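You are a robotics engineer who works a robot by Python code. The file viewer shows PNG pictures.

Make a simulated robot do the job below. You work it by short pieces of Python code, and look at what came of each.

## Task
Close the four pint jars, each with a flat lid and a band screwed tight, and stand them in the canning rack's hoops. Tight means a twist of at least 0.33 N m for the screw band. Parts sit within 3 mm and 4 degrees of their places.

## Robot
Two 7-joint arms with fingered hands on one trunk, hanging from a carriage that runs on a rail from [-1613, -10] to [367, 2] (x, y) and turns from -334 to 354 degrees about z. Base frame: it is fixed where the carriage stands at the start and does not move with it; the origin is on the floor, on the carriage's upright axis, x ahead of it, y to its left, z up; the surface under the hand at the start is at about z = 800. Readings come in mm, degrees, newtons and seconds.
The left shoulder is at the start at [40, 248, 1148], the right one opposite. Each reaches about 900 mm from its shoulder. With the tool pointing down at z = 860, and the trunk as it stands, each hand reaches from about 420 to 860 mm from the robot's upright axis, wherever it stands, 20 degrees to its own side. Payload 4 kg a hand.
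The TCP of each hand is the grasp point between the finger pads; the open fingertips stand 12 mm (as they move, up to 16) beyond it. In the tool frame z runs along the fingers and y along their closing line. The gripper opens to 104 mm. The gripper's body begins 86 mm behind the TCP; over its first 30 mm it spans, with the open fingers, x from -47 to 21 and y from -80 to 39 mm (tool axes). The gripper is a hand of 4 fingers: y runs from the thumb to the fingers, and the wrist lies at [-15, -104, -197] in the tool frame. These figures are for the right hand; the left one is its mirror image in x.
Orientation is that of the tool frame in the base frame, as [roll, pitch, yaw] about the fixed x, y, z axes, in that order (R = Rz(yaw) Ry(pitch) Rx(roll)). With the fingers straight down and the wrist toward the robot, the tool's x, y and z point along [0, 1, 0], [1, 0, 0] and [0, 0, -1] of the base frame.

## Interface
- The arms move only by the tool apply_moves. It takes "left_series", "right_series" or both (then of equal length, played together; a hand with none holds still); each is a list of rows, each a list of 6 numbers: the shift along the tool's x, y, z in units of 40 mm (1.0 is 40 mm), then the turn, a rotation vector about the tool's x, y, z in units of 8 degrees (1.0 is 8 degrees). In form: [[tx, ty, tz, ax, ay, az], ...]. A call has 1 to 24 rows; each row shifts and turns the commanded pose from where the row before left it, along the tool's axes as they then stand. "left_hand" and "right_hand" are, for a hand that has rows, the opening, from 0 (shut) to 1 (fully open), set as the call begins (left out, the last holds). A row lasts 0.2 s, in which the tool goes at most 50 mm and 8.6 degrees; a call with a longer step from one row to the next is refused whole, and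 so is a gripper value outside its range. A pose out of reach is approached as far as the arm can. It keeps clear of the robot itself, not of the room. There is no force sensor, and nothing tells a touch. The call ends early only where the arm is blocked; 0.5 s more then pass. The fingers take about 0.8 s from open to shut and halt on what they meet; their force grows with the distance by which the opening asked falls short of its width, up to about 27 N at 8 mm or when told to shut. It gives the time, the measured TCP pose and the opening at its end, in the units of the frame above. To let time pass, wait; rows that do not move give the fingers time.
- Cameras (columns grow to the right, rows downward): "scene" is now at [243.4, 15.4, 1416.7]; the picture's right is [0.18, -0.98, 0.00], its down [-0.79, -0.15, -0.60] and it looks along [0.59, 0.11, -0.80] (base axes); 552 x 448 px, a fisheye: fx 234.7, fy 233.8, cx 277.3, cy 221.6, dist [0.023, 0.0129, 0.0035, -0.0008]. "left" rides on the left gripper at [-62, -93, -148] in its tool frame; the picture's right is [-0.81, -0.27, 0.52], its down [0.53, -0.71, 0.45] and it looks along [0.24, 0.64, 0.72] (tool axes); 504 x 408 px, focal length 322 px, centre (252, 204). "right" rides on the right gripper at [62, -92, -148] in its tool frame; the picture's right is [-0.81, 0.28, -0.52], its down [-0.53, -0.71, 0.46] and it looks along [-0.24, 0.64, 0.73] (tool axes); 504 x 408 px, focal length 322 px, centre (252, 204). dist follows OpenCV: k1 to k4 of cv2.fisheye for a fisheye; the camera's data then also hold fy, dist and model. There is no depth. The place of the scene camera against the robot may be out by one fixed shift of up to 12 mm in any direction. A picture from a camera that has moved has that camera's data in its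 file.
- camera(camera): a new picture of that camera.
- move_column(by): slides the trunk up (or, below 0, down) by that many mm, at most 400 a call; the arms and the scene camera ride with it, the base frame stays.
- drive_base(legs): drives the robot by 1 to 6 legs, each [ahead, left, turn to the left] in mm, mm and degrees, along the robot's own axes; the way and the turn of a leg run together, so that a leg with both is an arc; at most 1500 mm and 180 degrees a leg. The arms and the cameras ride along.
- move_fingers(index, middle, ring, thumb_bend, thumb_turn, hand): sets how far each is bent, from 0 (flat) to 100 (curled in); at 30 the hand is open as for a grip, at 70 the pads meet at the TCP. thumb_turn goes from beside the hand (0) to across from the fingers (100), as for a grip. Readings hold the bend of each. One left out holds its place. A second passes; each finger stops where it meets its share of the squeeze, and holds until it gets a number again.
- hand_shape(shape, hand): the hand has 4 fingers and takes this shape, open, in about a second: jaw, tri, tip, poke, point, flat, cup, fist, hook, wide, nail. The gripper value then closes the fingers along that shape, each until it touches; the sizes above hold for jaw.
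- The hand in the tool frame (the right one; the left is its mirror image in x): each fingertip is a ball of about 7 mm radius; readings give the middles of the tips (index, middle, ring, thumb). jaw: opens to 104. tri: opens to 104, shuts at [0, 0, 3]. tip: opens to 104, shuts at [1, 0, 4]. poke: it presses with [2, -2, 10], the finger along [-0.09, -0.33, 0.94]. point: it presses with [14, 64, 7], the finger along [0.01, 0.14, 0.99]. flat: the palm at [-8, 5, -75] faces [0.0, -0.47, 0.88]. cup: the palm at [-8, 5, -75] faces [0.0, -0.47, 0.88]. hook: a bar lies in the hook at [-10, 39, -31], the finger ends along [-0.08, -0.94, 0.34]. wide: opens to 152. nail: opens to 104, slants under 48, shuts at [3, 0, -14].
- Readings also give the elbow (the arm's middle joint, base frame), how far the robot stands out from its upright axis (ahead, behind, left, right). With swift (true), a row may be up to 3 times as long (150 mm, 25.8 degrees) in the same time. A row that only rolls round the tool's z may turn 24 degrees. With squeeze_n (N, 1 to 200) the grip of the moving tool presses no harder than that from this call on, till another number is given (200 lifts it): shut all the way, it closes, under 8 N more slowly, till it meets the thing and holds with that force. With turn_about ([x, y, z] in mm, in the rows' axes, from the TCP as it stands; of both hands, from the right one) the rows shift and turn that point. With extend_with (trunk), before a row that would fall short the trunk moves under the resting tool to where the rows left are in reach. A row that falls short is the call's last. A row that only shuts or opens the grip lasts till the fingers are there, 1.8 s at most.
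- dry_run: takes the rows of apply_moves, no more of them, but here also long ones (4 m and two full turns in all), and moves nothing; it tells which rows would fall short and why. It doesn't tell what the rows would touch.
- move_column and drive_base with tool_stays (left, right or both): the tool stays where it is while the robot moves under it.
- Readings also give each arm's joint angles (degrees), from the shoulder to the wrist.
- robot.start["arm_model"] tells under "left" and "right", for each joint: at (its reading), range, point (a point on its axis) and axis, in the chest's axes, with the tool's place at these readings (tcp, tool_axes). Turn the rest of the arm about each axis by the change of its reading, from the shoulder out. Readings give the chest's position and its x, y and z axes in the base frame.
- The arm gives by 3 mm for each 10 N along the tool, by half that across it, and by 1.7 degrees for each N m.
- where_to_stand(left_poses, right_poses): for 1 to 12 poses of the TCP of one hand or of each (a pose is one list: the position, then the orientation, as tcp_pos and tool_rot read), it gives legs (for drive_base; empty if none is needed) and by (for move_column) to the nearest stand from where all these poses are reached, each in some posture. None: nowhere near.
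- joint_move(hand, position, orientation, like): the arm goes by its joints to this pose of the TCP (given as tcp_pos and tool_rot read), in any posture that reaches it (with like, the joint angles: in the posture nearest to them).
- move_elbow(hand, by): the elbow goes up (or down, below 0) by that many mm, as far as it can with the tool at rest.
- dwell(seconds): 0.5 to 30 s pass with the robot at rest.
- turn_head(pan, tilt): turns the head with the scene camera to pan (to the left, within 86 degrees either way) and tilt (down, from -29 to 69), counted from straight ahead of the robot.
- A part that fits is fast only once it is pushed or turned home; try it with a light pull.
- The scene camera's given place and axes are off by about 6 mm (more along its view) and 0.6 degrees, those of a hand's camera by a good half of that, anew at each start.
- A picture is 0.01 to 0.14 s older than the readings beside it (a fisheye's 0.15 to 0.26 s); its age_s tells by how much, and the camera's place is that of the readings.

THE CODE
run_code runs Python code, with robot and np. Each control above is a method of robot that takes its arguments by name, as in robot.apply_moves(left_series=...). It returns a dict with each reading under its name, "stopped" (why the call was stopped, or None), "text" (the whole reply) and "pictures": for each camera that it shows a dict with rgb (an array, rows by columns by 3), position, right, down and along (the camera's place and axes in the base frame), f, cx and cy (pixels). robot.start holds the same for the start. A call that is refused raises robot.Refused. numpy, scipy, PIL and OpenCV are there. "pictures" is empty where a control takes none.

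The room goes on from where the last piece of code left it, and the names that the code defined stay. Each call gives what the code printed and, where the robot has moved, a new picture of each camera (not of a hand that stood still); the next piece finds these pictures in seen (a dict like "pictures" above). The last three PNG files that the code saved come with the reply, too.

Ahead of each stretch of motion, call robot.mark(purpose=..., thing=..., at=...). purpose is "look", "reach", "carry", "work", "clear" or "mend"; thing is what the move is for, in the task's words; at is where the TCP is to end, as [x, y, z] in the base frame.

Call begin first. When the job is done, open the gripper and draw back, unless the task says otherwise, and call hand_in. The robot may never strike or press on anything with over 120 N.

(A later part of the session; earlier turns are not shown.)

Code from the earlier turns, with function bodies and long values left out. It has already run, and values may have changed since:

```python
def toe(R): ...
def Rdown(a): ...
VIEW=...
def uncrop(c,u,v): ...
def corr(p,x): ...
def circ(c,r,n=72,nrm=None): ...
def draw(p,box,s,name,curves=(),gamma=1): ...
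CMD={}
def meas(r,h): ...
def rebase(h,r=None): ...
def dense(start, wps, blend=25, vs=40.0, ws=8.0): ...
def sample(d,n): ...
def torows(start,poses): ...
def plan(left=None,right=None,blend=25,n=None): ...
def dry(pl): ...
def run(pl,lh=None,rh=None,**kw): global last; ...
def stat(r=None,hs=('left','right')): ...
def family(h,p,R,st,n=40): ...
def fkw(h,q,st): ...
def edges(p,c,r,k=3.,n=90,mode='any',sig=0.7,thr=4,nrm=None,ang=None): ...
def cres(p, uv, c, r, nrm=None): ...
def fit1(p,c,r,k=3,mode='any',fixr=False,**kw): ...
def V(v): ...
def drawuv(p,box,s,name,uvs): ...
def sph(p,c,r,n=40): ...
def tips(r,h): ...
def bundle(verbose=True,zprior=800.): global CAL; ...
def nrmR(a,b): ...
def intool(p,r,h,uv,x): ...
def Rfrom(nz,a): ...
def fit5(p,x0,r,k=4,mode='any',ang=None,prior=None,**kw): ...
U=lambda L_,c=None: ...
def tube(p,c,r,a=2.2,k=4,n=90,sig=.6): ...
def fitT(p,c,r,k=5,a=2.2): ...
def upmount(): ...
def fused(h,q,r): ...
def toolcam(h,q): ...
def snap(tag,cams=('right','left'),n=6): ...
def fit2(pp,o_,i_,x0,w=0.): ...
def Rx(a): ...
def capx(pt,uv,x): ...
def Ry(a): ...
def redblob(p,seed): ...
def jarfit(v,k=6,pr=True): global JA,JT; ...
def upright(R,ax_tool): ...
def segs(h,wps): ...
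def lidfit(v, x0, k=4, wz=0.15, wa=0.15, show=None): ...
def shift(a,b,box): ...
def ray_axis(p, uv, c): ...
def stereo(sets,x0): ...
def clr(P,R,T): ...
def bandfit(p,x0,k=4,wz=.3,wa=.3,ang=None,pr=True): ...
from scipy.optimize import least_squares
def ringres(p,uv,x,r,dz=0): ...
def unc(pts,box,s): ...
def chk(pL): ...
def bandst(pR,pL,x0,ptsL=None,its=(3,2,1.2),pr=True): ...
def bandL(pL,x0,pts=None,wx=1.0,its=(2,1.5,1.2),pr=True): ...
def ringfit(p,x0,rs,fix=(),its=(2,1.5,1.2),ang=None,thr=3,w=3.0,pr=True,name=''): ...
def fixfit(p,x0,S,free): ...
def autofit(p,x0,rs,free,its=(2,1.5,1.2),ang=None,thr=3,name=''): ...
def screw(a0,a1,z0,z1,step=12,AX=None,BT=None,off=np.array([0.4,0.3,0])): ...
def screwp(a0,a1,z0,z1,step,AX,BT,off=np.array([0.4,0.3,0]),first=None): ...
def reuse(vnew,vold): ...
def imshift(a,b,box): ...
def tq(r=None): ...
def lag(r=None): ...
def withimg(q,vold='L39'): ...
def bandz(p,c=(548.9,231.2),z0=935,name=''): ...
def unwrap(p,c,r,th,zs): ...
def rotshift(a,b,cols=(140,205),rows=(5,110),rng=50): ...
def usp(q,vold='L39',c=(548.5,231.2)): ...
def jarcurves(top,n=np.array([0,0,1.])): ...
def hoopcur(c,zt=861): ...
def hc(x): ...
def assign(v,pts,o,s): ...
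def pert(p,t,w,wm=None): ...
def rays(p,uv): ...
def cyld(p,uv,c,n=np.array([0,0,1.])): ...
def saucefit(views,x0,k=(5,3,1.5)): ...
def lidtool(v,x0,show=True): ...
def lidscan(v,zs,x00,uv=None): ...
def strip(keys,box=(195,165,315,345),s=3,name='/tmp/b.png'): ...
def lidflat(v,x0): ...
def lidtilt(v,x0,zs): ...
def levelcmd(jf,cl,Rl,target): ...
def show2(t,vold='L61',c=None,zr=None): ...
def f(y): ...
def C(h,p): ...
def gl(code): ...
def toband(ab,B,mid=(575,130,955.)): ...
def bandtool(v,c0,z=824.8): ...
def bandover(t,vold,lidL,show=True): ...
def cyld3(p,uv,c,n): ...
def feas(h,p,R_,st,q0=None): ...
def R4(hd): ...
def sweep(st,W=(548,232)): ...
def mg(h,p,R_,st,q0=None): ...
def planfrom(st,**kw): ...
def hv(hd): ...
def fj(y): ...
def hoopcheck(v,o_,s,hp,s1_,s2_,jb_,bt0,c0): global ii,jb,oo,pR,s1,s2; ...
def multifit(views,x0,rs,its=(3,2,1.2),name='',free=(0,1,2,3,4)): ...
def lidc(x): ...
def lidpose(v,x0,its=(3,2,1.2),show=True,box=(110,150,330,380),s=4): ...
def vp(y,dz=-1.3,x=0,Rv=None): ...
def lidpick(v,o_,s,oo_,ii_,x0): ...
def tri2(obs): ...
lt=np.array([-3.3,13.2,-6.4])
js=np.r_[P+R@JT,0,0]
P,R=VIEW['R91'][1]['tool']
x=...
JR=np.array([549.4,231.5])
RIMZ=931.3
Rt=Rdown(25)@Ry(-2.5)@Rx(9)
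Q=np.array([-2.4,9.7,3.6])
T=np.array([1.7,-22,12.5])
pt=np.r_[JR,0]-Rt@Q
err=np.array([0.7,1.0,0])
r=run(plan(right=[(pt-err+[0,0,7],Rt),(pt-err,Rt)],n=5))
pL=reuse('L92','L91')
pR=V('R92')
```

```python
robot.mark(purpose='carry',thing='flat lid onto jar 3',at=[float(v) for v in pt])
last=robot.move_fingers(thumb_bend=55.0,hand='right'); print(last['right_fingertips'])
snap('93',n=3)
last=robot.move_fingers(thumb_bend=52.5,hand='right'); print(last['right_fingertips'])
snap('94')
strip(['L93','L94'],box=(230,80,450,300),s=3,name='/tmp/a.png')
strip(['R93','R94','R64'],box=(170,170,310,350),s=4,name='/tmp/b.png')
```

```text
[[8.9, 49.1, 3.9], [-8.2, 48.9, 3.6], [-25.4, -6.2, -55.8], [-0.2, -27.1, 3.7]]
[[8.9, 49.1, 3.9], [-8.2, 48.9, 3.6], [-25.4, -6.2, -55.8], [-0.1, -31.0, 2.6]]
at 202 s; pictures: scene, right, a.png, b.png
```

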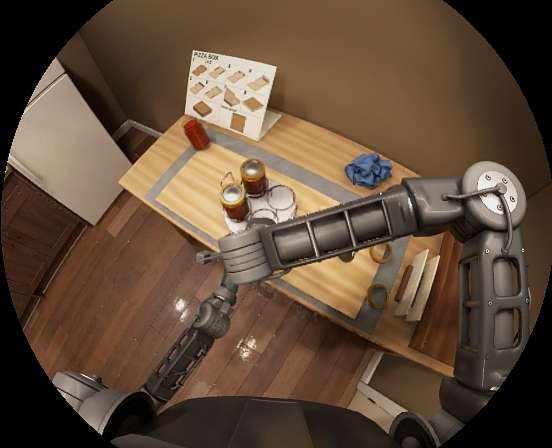

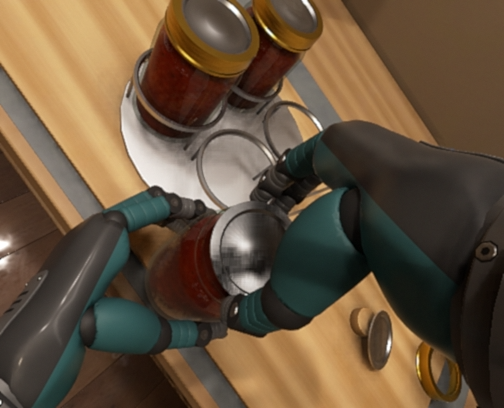

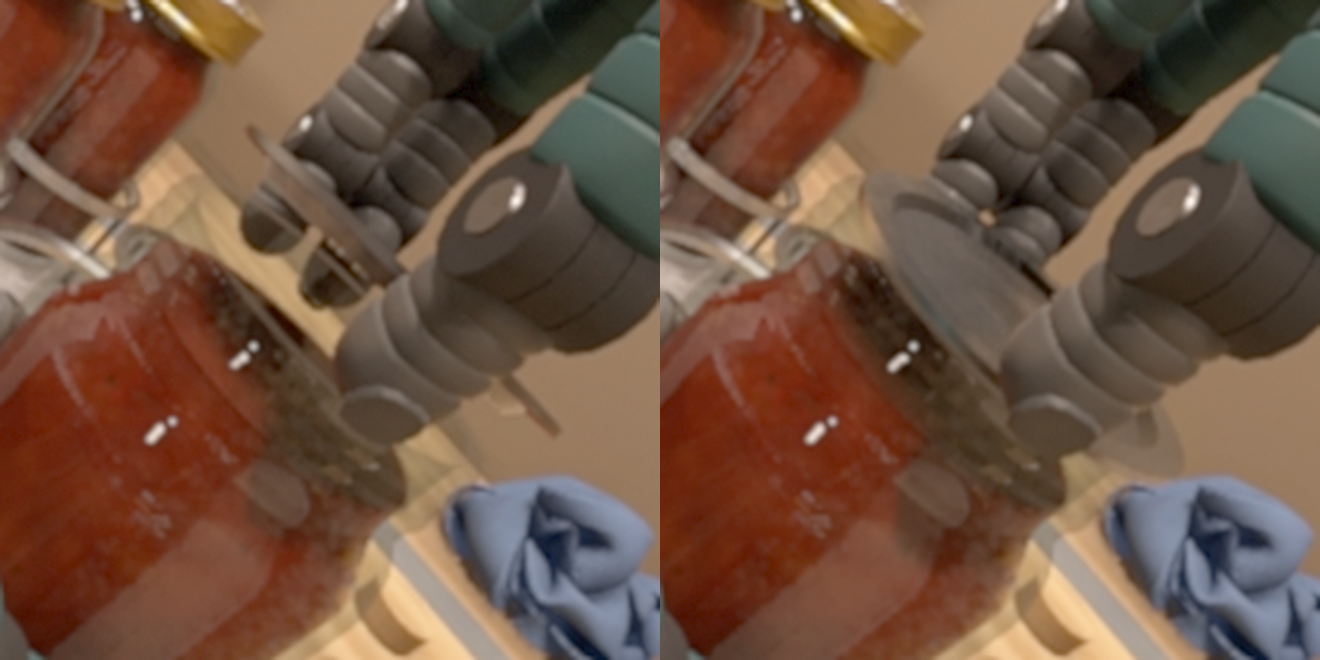

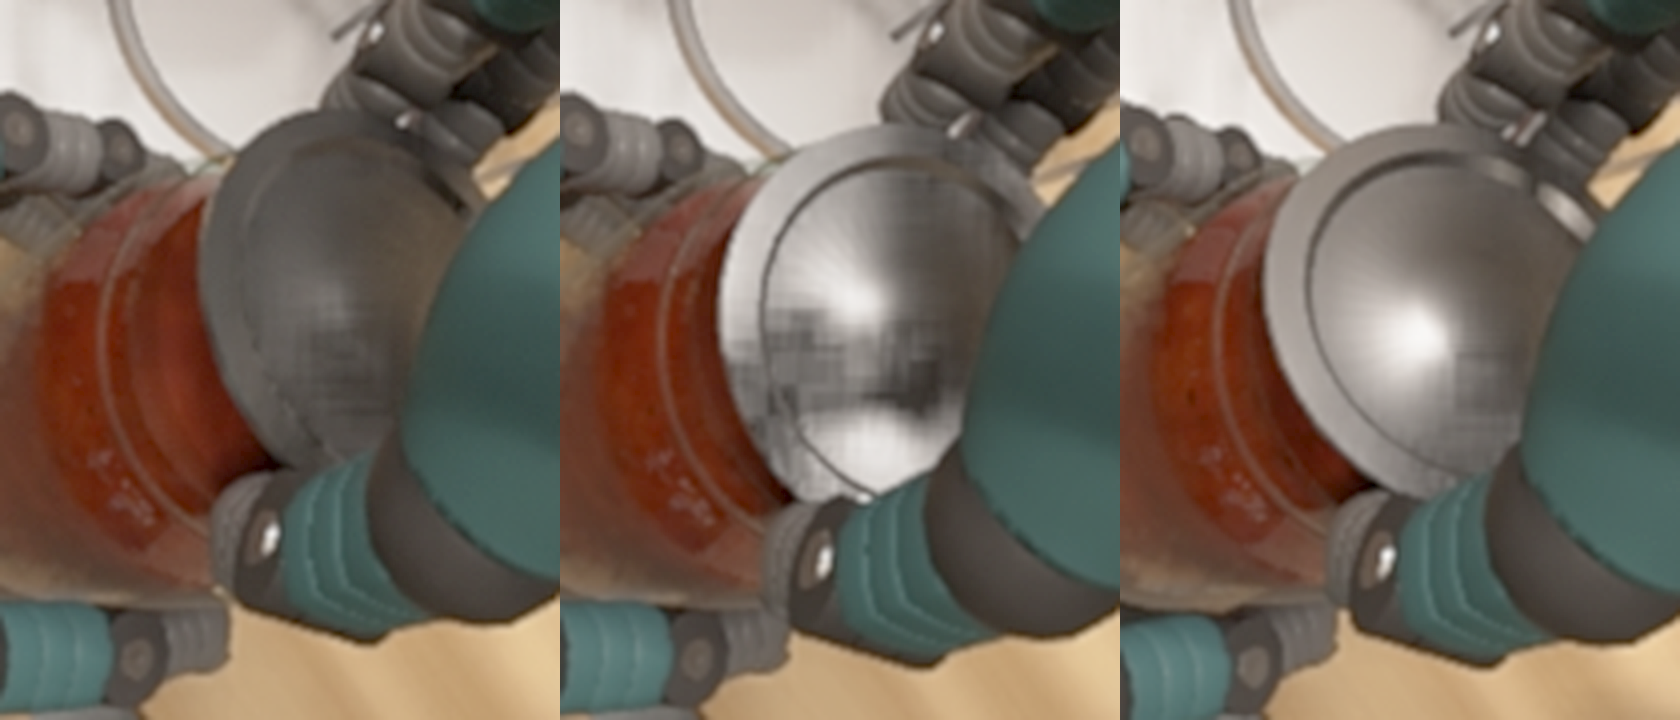

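```python
last=robot.move_fingers(thumb_bend=49.5,hand='right'); print(last['right_fingertips'])
snap('95')
pR=V('R95'); pL=reuse('L95','L91')
x=autofit(pR,np.r_[JR,933.6,0,0],[(32.8,0),(27.8,0)],(0,1),its=(3,2,1.2),name='lid R')
xr=autofit(pR,x,[(32.8,0),(27.8,0)],(0,1,3,4),its=(1.5,1.2),name='lid R tilt')
xl=autofit(pL,np.r_[js[:2],933.6,0,0],[(32.8,0)],(0,1,2),its=(3,2,1.2),name='lid L')
draw(pL,(230,80,450,300),4,'/tmp/a.png',[circ(np.r_[js[:2],933.6],32.8)],gamma=0.6)
strip(['R95','R65'],box=(170,170,310,350),s=4,name='/tmp/b.png')
```

```text
[[8.9, 49.1, 3.9], [-8.2, 48.9, 3.6], [-25.4, -6.2, -55.8], [0.2, -34.2, 1.9]]
lid R [549.72 231.62 933.6    0.     0.  ] inl 36 of 56
lid R tilt [549.87 231.49 933.6   -1.22  -0.61] inl 34 of 54
lid L [549.55 228.45 933.19   0.     0.  ] inl 29 of 43
at 202 s; pictures: scene, right, a.png, b.png
```

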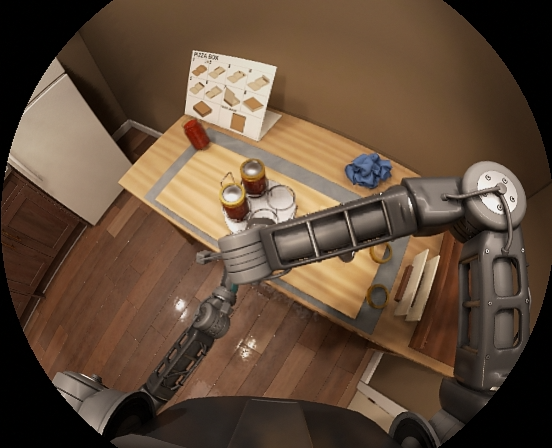

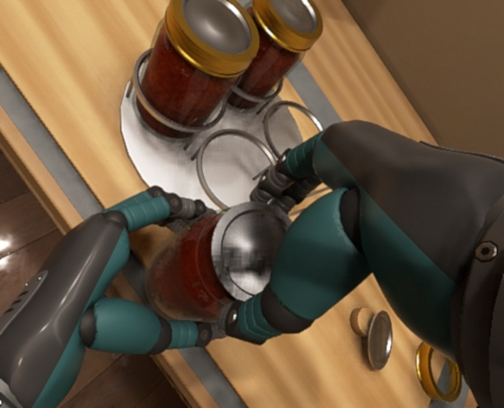

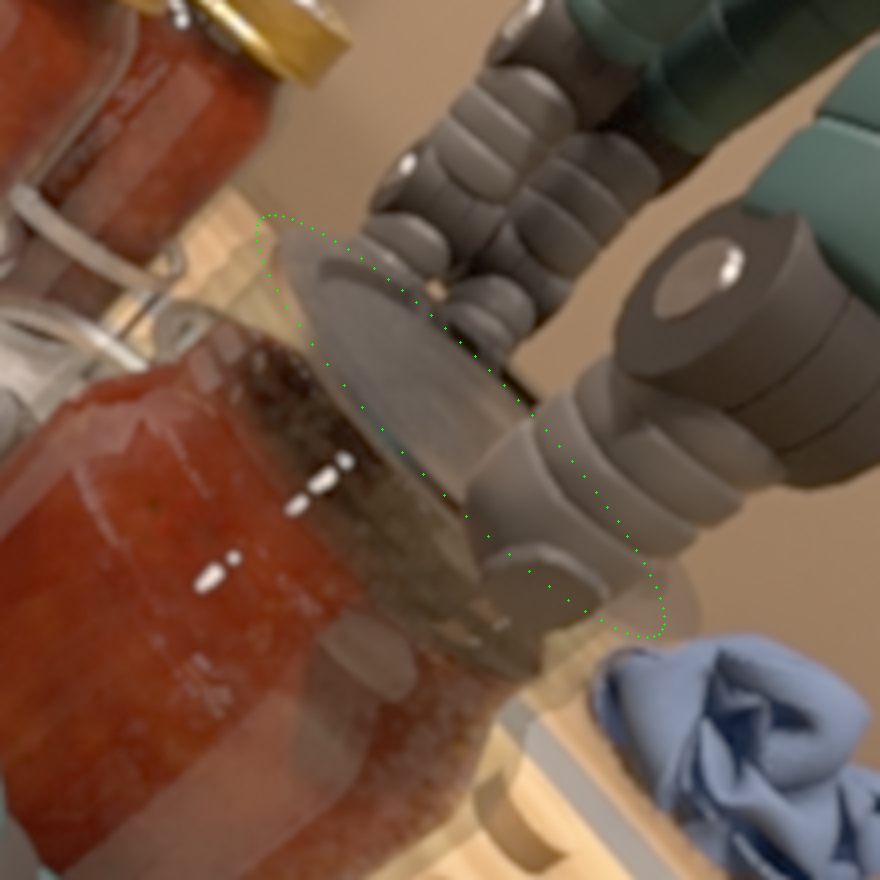

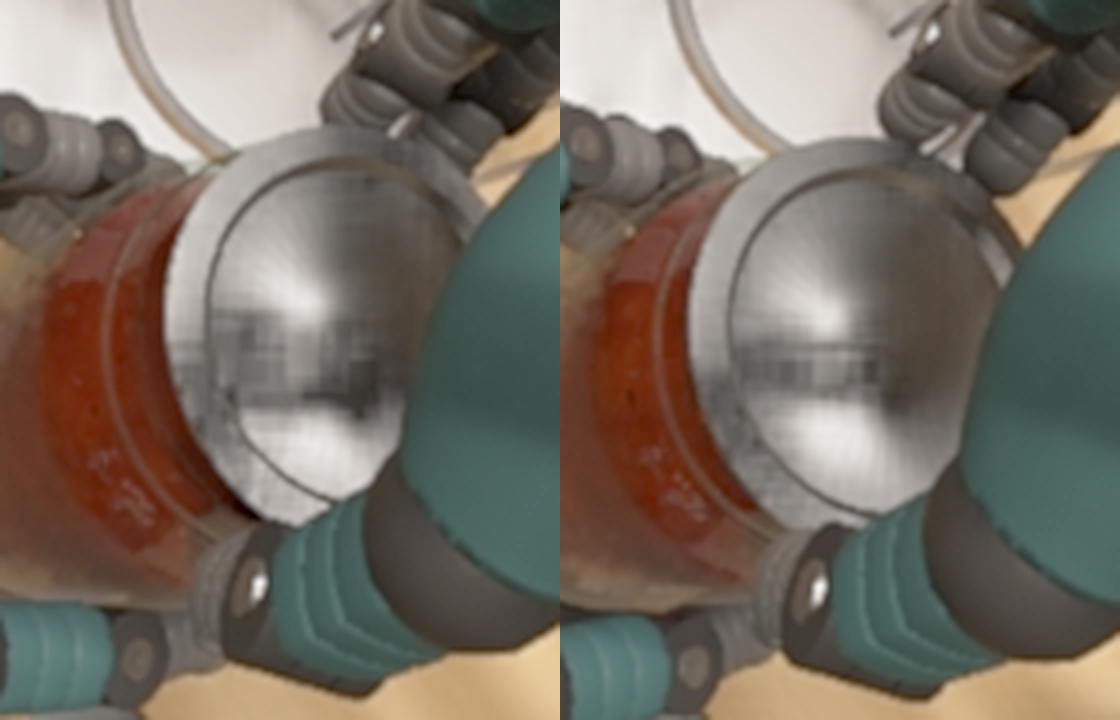

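```python
draw(pL,(280,120,420,250),7,'/tmp/a.png',[],gamma=0.6)
draw(pR,(195,185,305,315),7,'/tmp/b.png',[],gamma=0.6)
draw(V('L65'),(260,110,400,240),7,'/tmp/c.png',[],gamma=0.6)
```

```text
at 202 s; pictures: a.png, b.png, c.png
```

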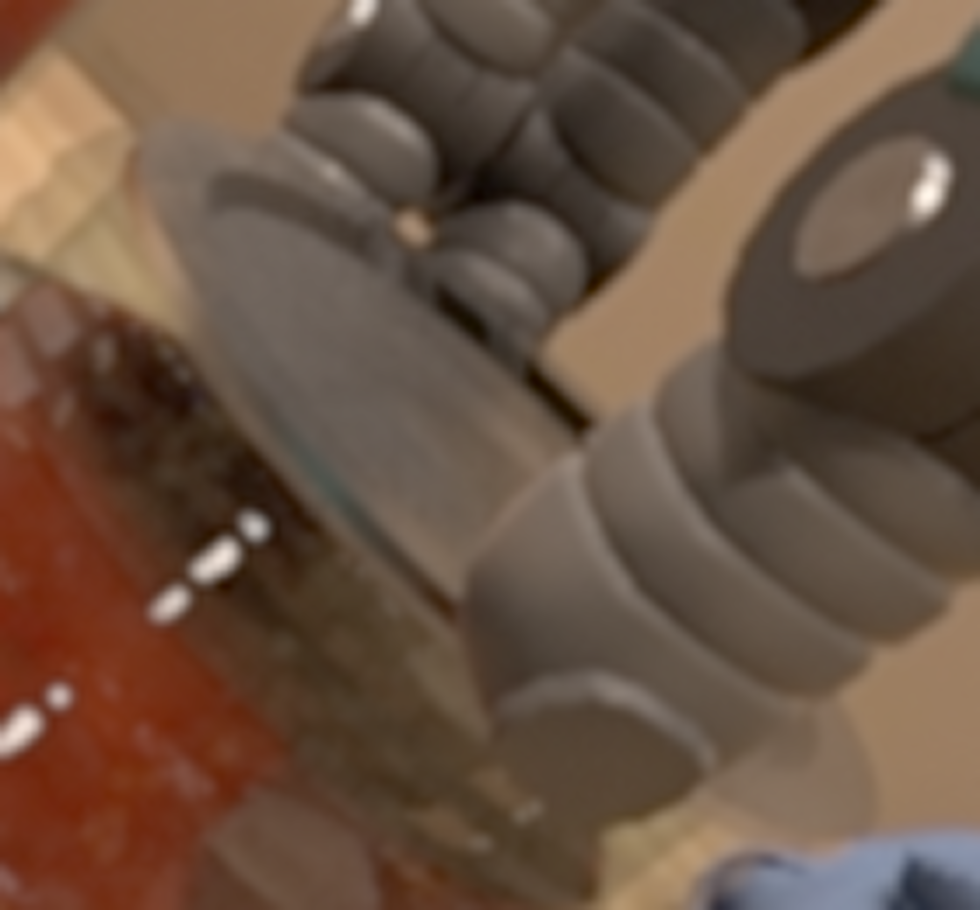

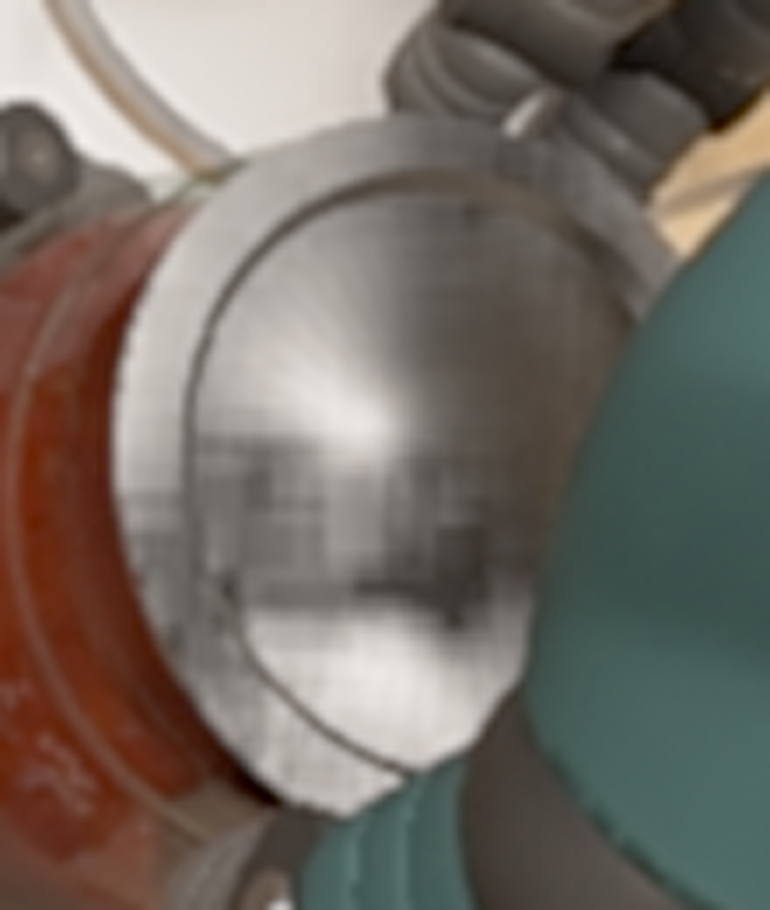

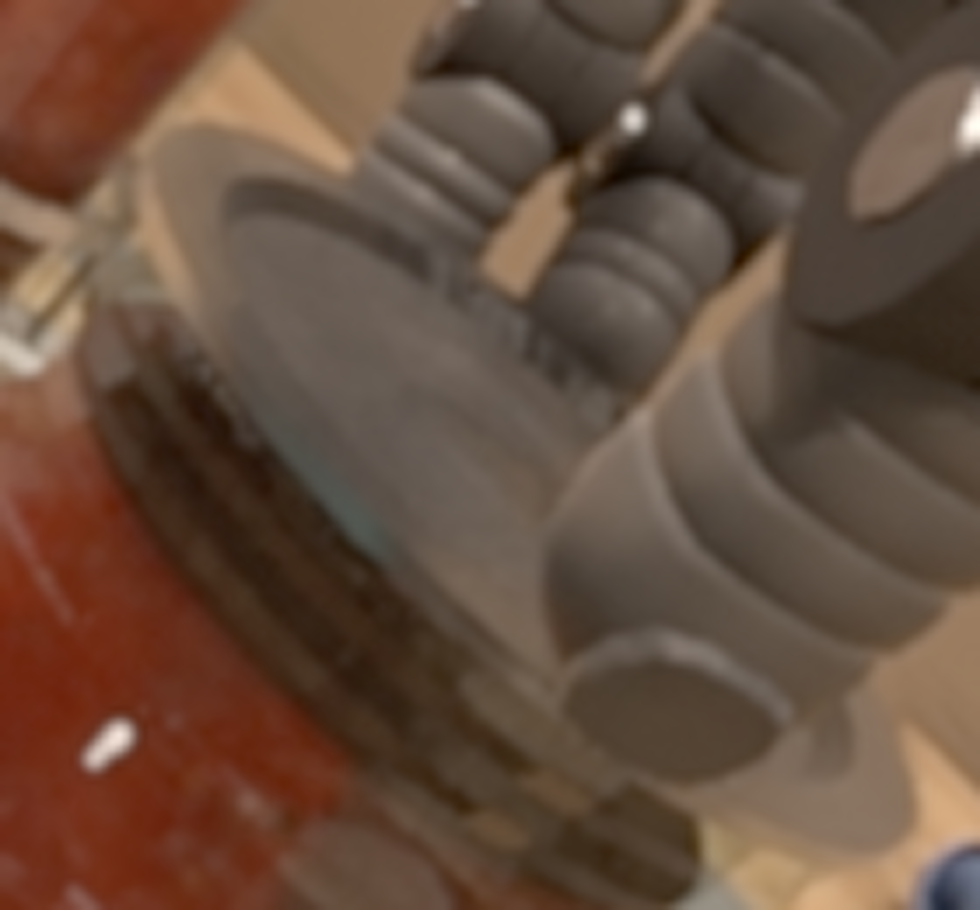

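```python
Lp=unc([(140,160),(150,128),(180,120),(230,128),(270,140),(560,375),(595,415),(845,710),(868,760),(876,805),(150,200),(190,280),(260,400),(350,510),(440,600)],(280,120),7)
Ro_=unc([(400,115),(320,130),(240,170),(170,245),(125,335),(112,430),(118,520),(150,620),(200,715),(270,790),(680,260),(640,205)],(195,185),7)
Ri_=unc([(420,170),(330,195),(250,265),(200,350),(187,440),(200,540),(240,640),(320,730),(400,770)],(195,185),7)
def ff(y,off=np.array([0.3,1.6,0,0,0])):
    return np.r_[ringres(pL,Lp,y-off,32.8),ringres(pR,Ro_,y,32.8),ringres(pR,Ri_,y,27.8)]
o=least_squares(ff,np.r_[JR,934.5,0,0],loss='cauchy',f_scale=.5); print(np.round(o.x,2),np.round(o.fun,1))
xlid=o.x
o=least_squares(lambda y:ringres(pL,Lp,y,32.8),np.r_[js[:2],934.5,0,0],loss='cauchy',f_scale=.5); print('L only',np.round(o.x,2),np.round(o.fun,1))
o=least_squares(lambda y:np.r_[ringres(pR,Ro_,y,32.8),ringres(pR,Ri_,y,27.8)],np.r_[JR,934.5,0,0],loss='cauchy',f_scale=.5); print('R only',np.round(o.x,2),np.round(o.fun,1))
p65=reuse('L65','L61')
L65=unc([(148,180),(160,140),(200,122),(260,133),(340,165),(890,720),(912,780),(912,830),(880,858),(820,852),(750,825),(165,245),(215,335),(290,440),(400,570),(520,680)],(260,110),7)
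o=least_squares(lambda y:ringres(p65,L65,y,32.8),np.r_[548,230.3,933.6,0,0],loss='cauchy',f_scale=.5); print('jar2 L only',np.round(o.x,2),np.round(o.fun,1))
print(nrmR(5,0)[:,2],nrmR(0,5)[:,2])
```

```text
[552.52 229.06 934.97  -0.97  -3.83] [ 0.2 -0.2  0.3  0.3 -0.2  2.4  2.9  0.2 -0.2 -0.6  0.8  1.4  0.  -0.3 -0.1 -0.7 -0.7 -1.1 -1.  -1.3 -0.6 -0.4  0.2 -0.4 -0.7  0.2 -0.9 -0.2  0.6
  1.7  1.4  2.   2.4  2.1  1.9  2.2]
L only [549.96 226.66 935.23  -0.6   -3.22] [-0.1 -0.3  0.2  0.1 -0.4  1.6  2.1 -0.2 -0.2  0.3  0.5  1.  -0.2 -0.3  0.1]
R only [555.09 228.85 932.07   1.79  -3.56] [-0.  -0.5 -1.6 -2.2 -3.  -2.7 -2.5 -2.  -2.5 -2.8  0.3 -0.5  0.5  0.6  0.9 -0.   0.2  0.4  0.1 -0.   0.3]
jar2 L only [545.33 228.76 933.29   0.12  -1.06] [-0.1  0.1 -0.   0.1 -0.2  0.2  0.  -0.1 -0.2  0.3  0.4 -0.   0.3  0.1 -0.7 -0.8]
[ 0.   -0.09  1.  ] [0.09 0.   1.  ]
at 202 s; pictures: none, as the robot has not moved
```

```python
def atq(a,Q,z,rx=0):
    R_=Rdown(a)@Rx(rx); p=np.r_[JR,0]-R_@np.array([Q[0],Q[1],0.]); p[2]=z; return p,R_
robot.mark(purpose='mend',thing='flat lid on jar 3',at=[float(v) for v in atq(-35,(-1.6,9),939.7)[0]])
p0,R0=CMD['right']
pl={'right':[(p0,R0),(p0,R0),atq(25,(-1.6,9),941.5,5),atq(19,(-1.6,9),941,1)]+[atq(a,(-1.6,9),940) for a in (6,-8,-22,-35)]}
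r=run(pl,rh=0.92); stat(r,['right'])
snap('96')
pR=V('R96'); pL=reuse('L96','L91')
draw(pL,(230,80,450,300),4,'/tmp/a.png',[circ(np.r_[js[:2],933.6],32.8)],gamma=0.6)
draw(pR,(150,170,320,350),5,'/tmp/b.png',[circ(np.r_[JR,933.6],32.8)],gamma=0.6)
```

```text
Traceback (most recent call last):
  File "code211", line 6, in <module>
    r=run(pl,rh=0.92); stat(r,['right'])
  File "code9", line 52, in run
    last=robot.apply_moves(**a,**kw)
Refused: row 5 steps farther than a row can; nothing moved
at 202 s; pictures: scene
```

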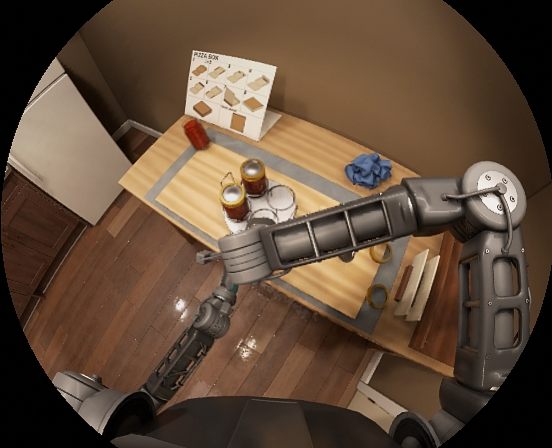

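```python
pl={'right':[(p0,R0),(p0,R0),atq(25,(-1.6,9),941.5,4.5),atq(19,(-1.6,9),941,0)]+[atq(a,(-1.6,9),940) for a in (6,-8,-22,-35)]}
r=run(pl,rh=0.92); stat(r,['right'])
snap('96')
pR=V('R96'); pL=reuse('L96','L91')
draw(pL,(230,80,450,300),4,'/tmp/a.png',[circ(np.r_[js[:2],933.6],32.8)],gamma=0.6)
draw(pR,(150,170,320,350),5,'/tmp/b.png',[circ(np.r_[JR,933.6],32.8)],gamma=0.6)
```

```text
Traceback (most recent call last):
  File "code212", line 2, in <module>
    r=run(pl,rh=0.92); stat(r,['right'])
  File "code9", line 52, in run
    last=robot.apply_moves(**a,**kw)
Refused: row 5 steps farther than a row can; nothing moved
at 202 s; pictures: scene
```

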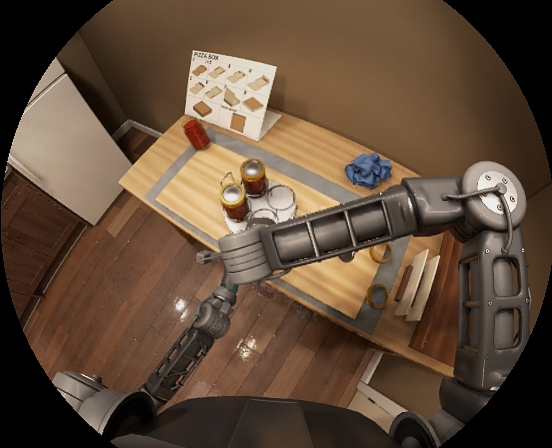

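```python
pl={'right':[(p0,R0),(p0,R0),atq(24,(-1.6,9),941.5,5),atq(18,(-1.6,9),941,1.5)]+[atq(a,(-1.6,9),940) for a in np.linspace(10.5,-35,7)]}
r=run(pl,rh=0.92); stat(r,['right'])
snap('96')
pR=V('R96'); pL=reuse('L96','L91')
draw(pL,(230,80,450,300),4,'/tmp/a.png',[circ(np.r_[js[:2],933.6],32.8)],gamma=0.6)
draw(pR,(150,170,320,350),5,'/tmp/b.png',[circ(np.r_[JR,933.6],32.8)],gamma=0.6)
```

```text
t 205.6 stopped None chest [223.7, 1.9, 1225.1]
right pos [543.3 238.3 939.1] rot [-179.8, 0.1, 55.2] err [ 0.35  0.33 -0.9 ] [0.03 0.22 0.2 ] w 92.8
   q [86.0, -4.2, -100.3, 95.2, -106.8, 115.4, -19.8] elbow [634.9, -8.2, 1193.5]
   tips [[8.6, 54.9, 3.5], [-7.4, 54.6, 3.9], [-25.4, -6.2, -55.8], [-0.5, -54.8, 1.8]] bend [33.0, 33.0, 95.0, 36.0, 98.0]
at 206 s; pictures: scene, right, a.png, b.png
```

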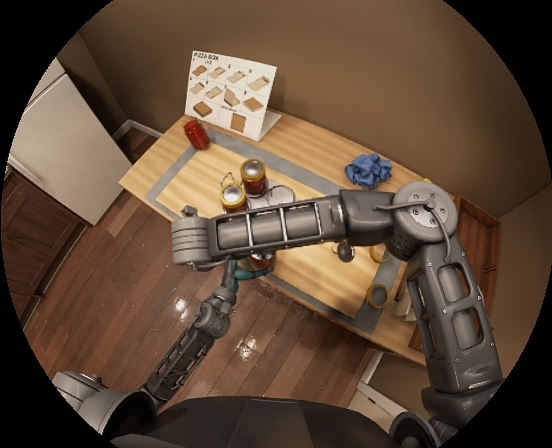

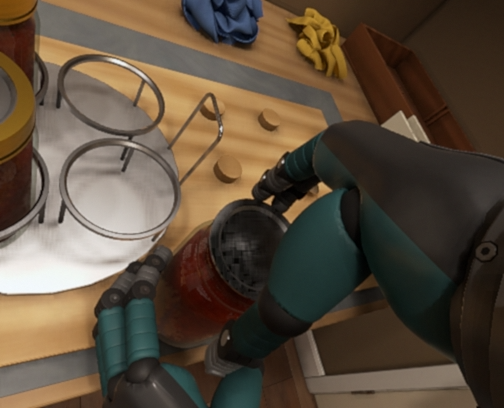

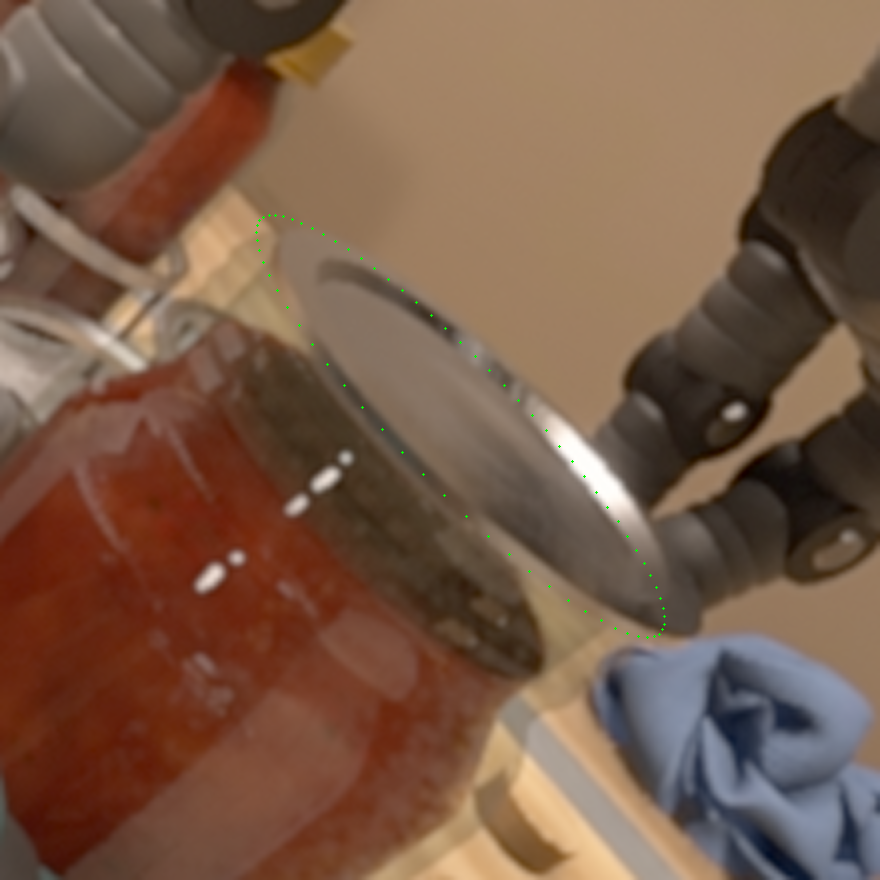

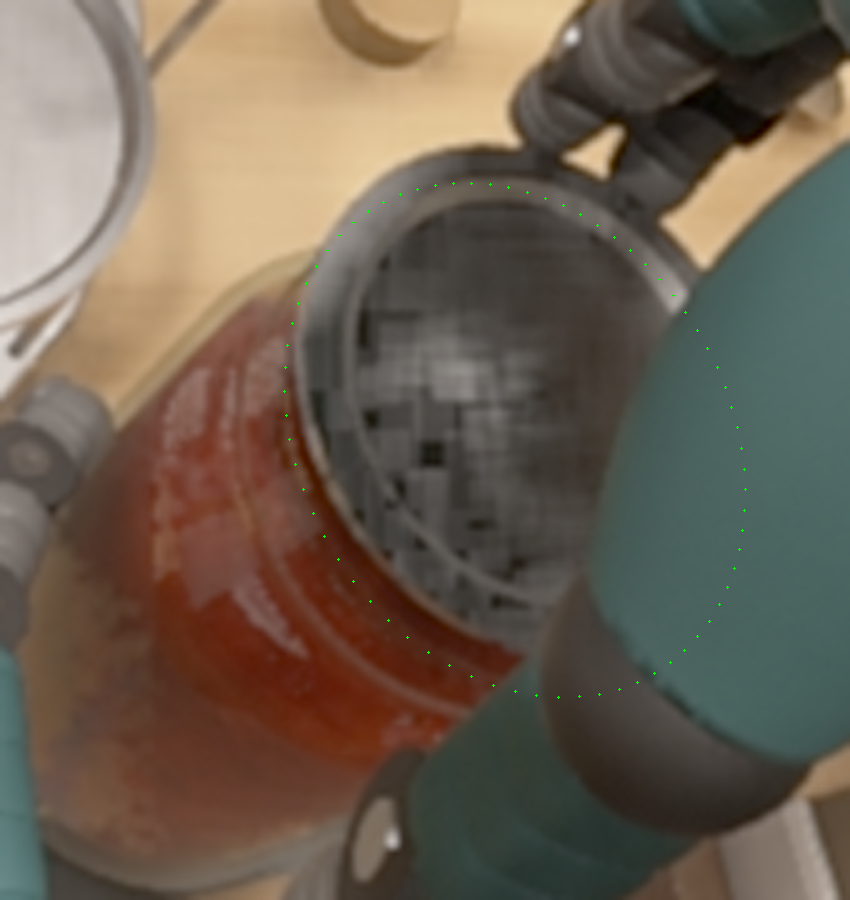

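```python
def lid2(t,vold,x0,off=np.array([0.3,1.6,0,0,0]),its=(4,3,2,1.2)):
    pR=V('R'+t); pL=reuse('L'+t,vold); x=np.array(x0,float)
    for k in its:
        Rn=nrmR(x[3],x[4])
        S=[(pR,edges(pR,x[:3],r,k=k,nrm=Rn,thr=3,n=120),r,0*off) for r in (32.8,27.8)]+[(pL,edges(pL,x[:3]-off[:3],32.8,k=min(k,2),nrm=Rn,thr=3,n=120),32.8,off)]
        o=least_squares(lambda y:np.concatenate([ringres(p,uv,y-o_,r) for p,uv,r,o_ in S if len(uv)]),x,loss='cauchy',f_scale=.4); x=o.x
    P,R=VIEW['R'+t][1]['tool']
    print('lid',np.round(x,2),(abs(o.fun)<.6).sum(),len(o.fun),'tool',np.round(R.T@(x[:3]-P),1)); 
    Rn=nrmR(x[3],x[4])
    draw(pL,(230,80,450,300),4,'/tmp/a.png',[circ(x[:3]-off[:3],32.8,nrm=Rn)],gamma=0.6)
    draw(pR,(150,170,320,350),5,'/tmp/b.png',[circ(x[:3],32.8,nrm=Rn),circ(x[:3],27.8,nrm=Rn)],gamma=0.6)
    return x
x96=lid2('96','L91',xlid)
P,R=VIEW['R96'][1]['tool']; print(R.T@(np.r_[JR,934]-P))
xl=autofit(pL,x96-[0.3,1.6,0,0,0],[(32.8,0)],(0,1,2,3,4),its=(2,1.2),name='L only')
```

```text
lid [554.43 228.3  934.22  -2.88  -1.52] 173 215 tool [-2.2 15.2  4.2]
[-2.46  9.22  4.46]
L only [556.65 226.68 933.7   -2.89  -1.79] inl 82 of 88
at 206 s; pictures: a.png, b.png
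```

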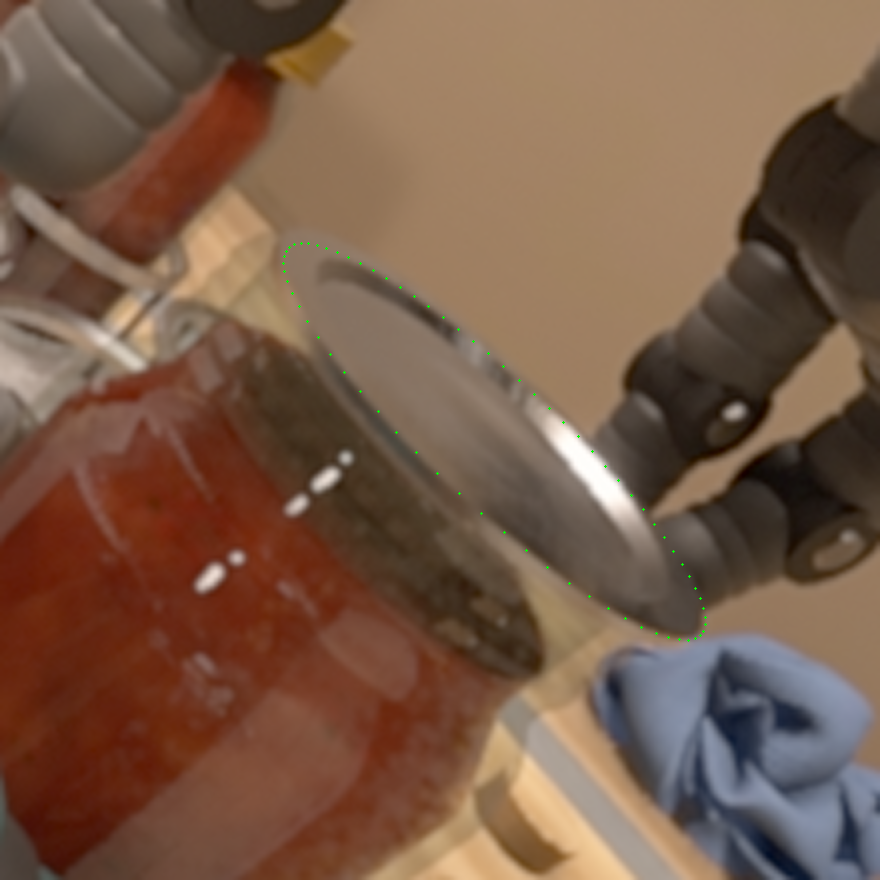

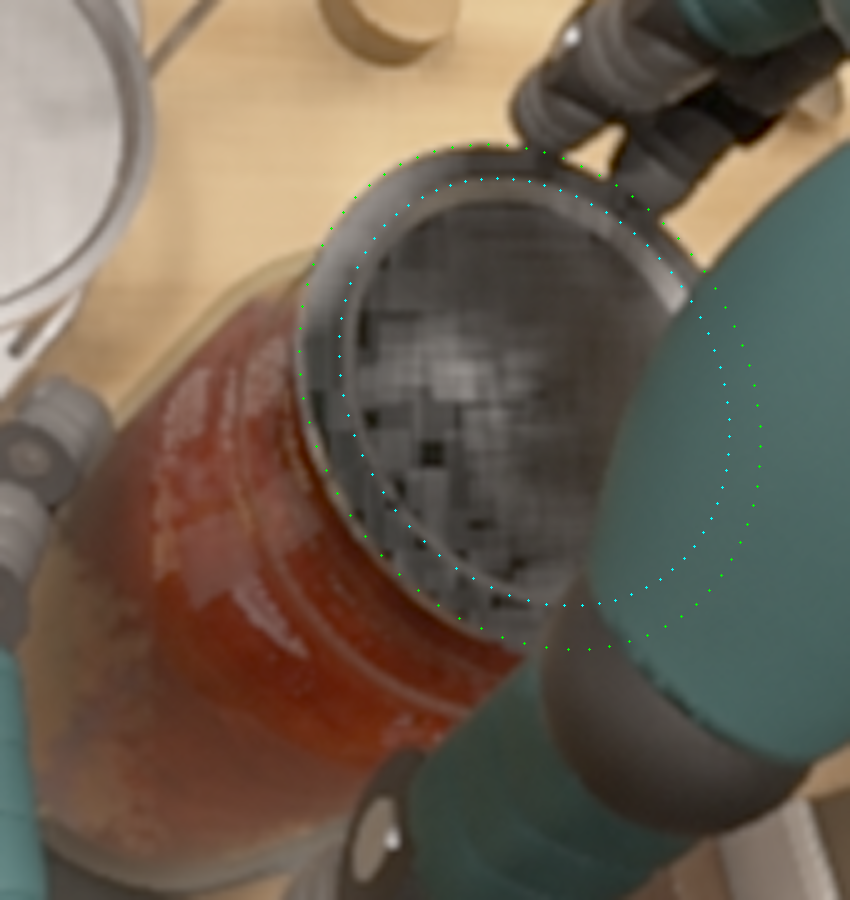

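```python
p0,R0=CMD['right']
pe=p0+R0@np.array([-0.4,-6.3,0])
robot.mark(purpose='mend',thing='flat lid on jar 3',at=[float(v) for v in pe])
r=run(plan(right=[(pe,R0)],n=4)); stat(r,['right'])
snap('97')
x97=lid2('97','L91',np.r_[JR+[0.5,-0.3],933.6,0,0])
print(JR)
```

```text
t 206.8 stopped None chest [223.7, 1.9, 1225.4]
right pos [539.1 240.8 939.9] rot [-179.9, 0.1, 55.3] err [ 1.54 -0.46 -0.1 ] [-0.02  0.14  0.3 ] w 93.1
   q [86.0, -5.0, -100.2, 94.8, -106.7, 115.6, -19.6] elbow [632.0, -4.9, 1198.7]
   tips [[8.6, 54.9, 3.5], [-8.0, 56.6, 4.5], [-25.4, -6.2, -55.8], [-0.5, -54.8, 1.8]] bend [33.0, 33.0, 95.0, 35.0, 98.0]
lid [551.99 230.21 932.6   -1.55   0.03] 102 182 tool [-1.4 17.4  7.7]
[549.4 231.5]
at 207 s; pictures: scene, right, a.png, b.png
```

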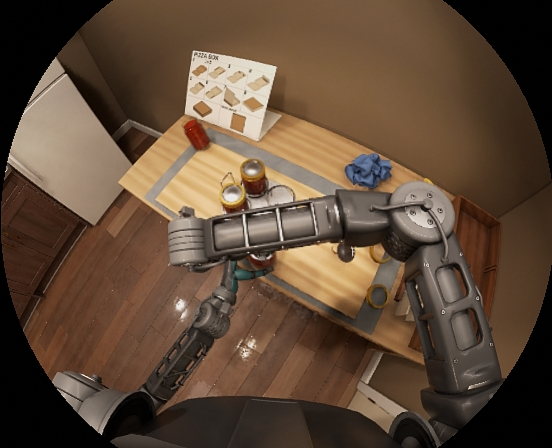

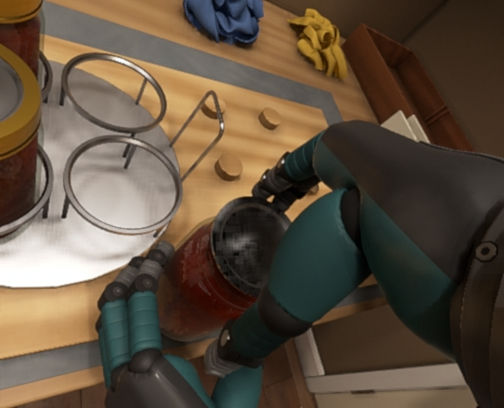

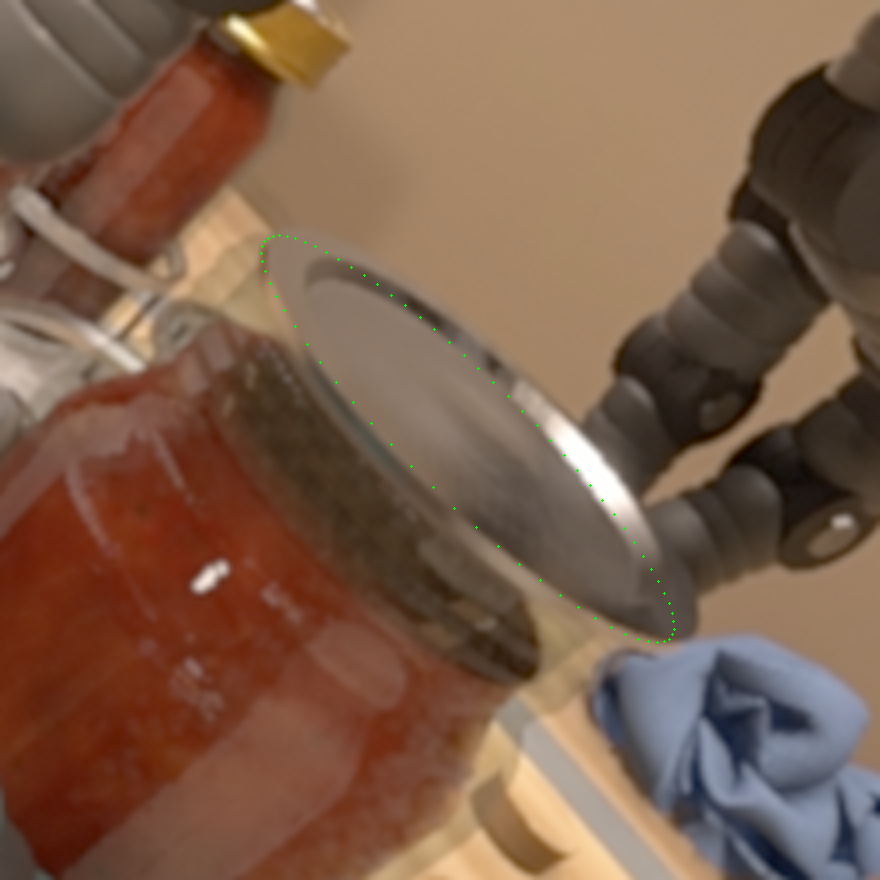

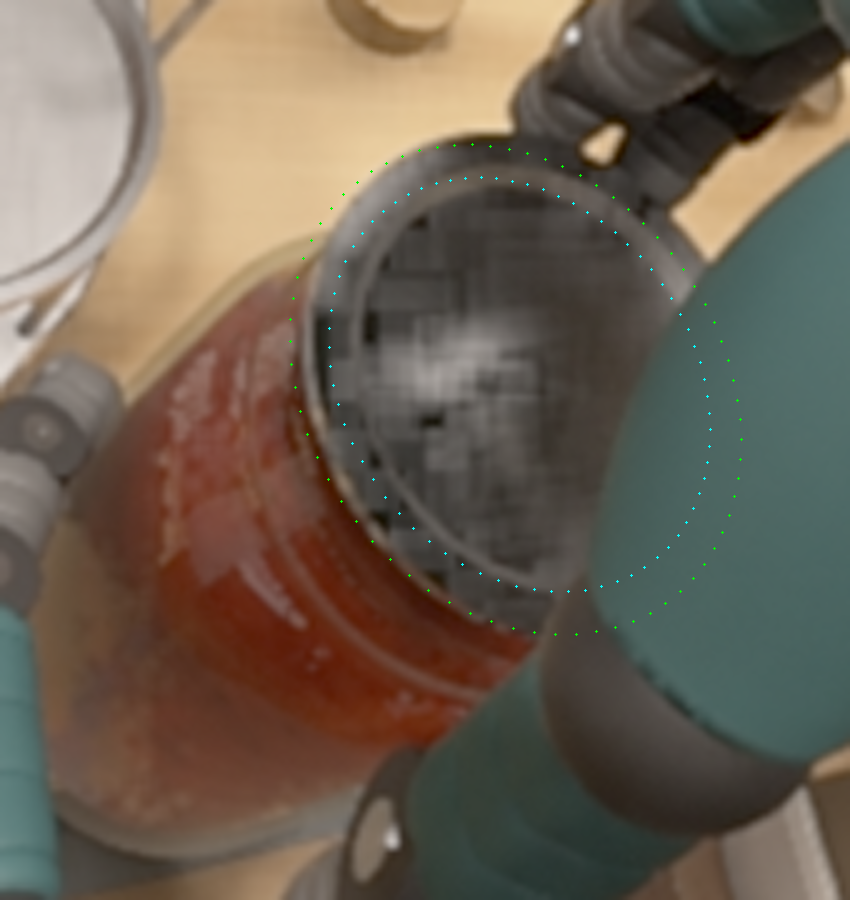

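```python
p0,R0=CMD['right']
yv=R0[:,1]
ph=p0-yv*15.0; ph[2]=950.5
robot.mark(purpose='mend',thing='flat lid on jar 3',at=[float(v) for v in ph])
pl={'right':[(p0+yv*4,R0),(p0+yv*6.5+[0,0,3],R0),(p0+yv*4+[0,0,10],R0),(p0-yv*5+[0,0,13],R0),(ph+[0,0,1]+yv*2,R0),(ph,R0)]}
r=run(pl); stat(r)
snap('98')
x98=lid2('98','L91',x96+[-1.2,0.8,0,0,0])
print(imshift(V('L91'),V('L98'),(250,200,340,290)))
```

```text
t 208.3 stopped None chest [223.7, 1.8, 1225.2]
left pos [548.  233.9 863.4] rot [177.8, 73.4, 147.8] err [ 0.27  0.28 -0.8 ] [ 0.22 -0.18 -0.1 ] w 75.1
   q [-32.1, 19.0, -24.2, 124.8, -44.7, -15.8, 127.5] elbow [-20.7, 258.0, 947.1]
   tips [[-4.3, 39.3, 3.7], [10.6, 38.8, 3.9], [28.9, 38.4, 0.0], [1.8, -47.7, 4.2]] bend [45.0, 45.0, 46.0, 37.0, 99.0]
right pos [525.4 252.2 950.1] rot [-179.9, 0.1, 55.3] err [ 0.13  2.34 -0.4 ] [-0.02  0.14  0.3 ] w 92.8
   q [88.3, -7.6, -100.4, 93.5, -103.5, 115.1, -18.5] elbow [620.9, 6.8, 1210.5]
   tips [[8.6, 54.9, 3.5], [-8.3, 55.1, 4.2], [-25.4, -6.2, -55.8], [-0.5, -54.8, 1.8]] bend [33.0, 33.0, 95.0, 35.0, 98.0]
lid [552.68 229.4  934.04  -3.65  -2.08] 126 190 tool [-2.3 34.6 16.4]
[0.44 0.25]
at 208 s; pictures: scene, right, a.png, b.png
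```

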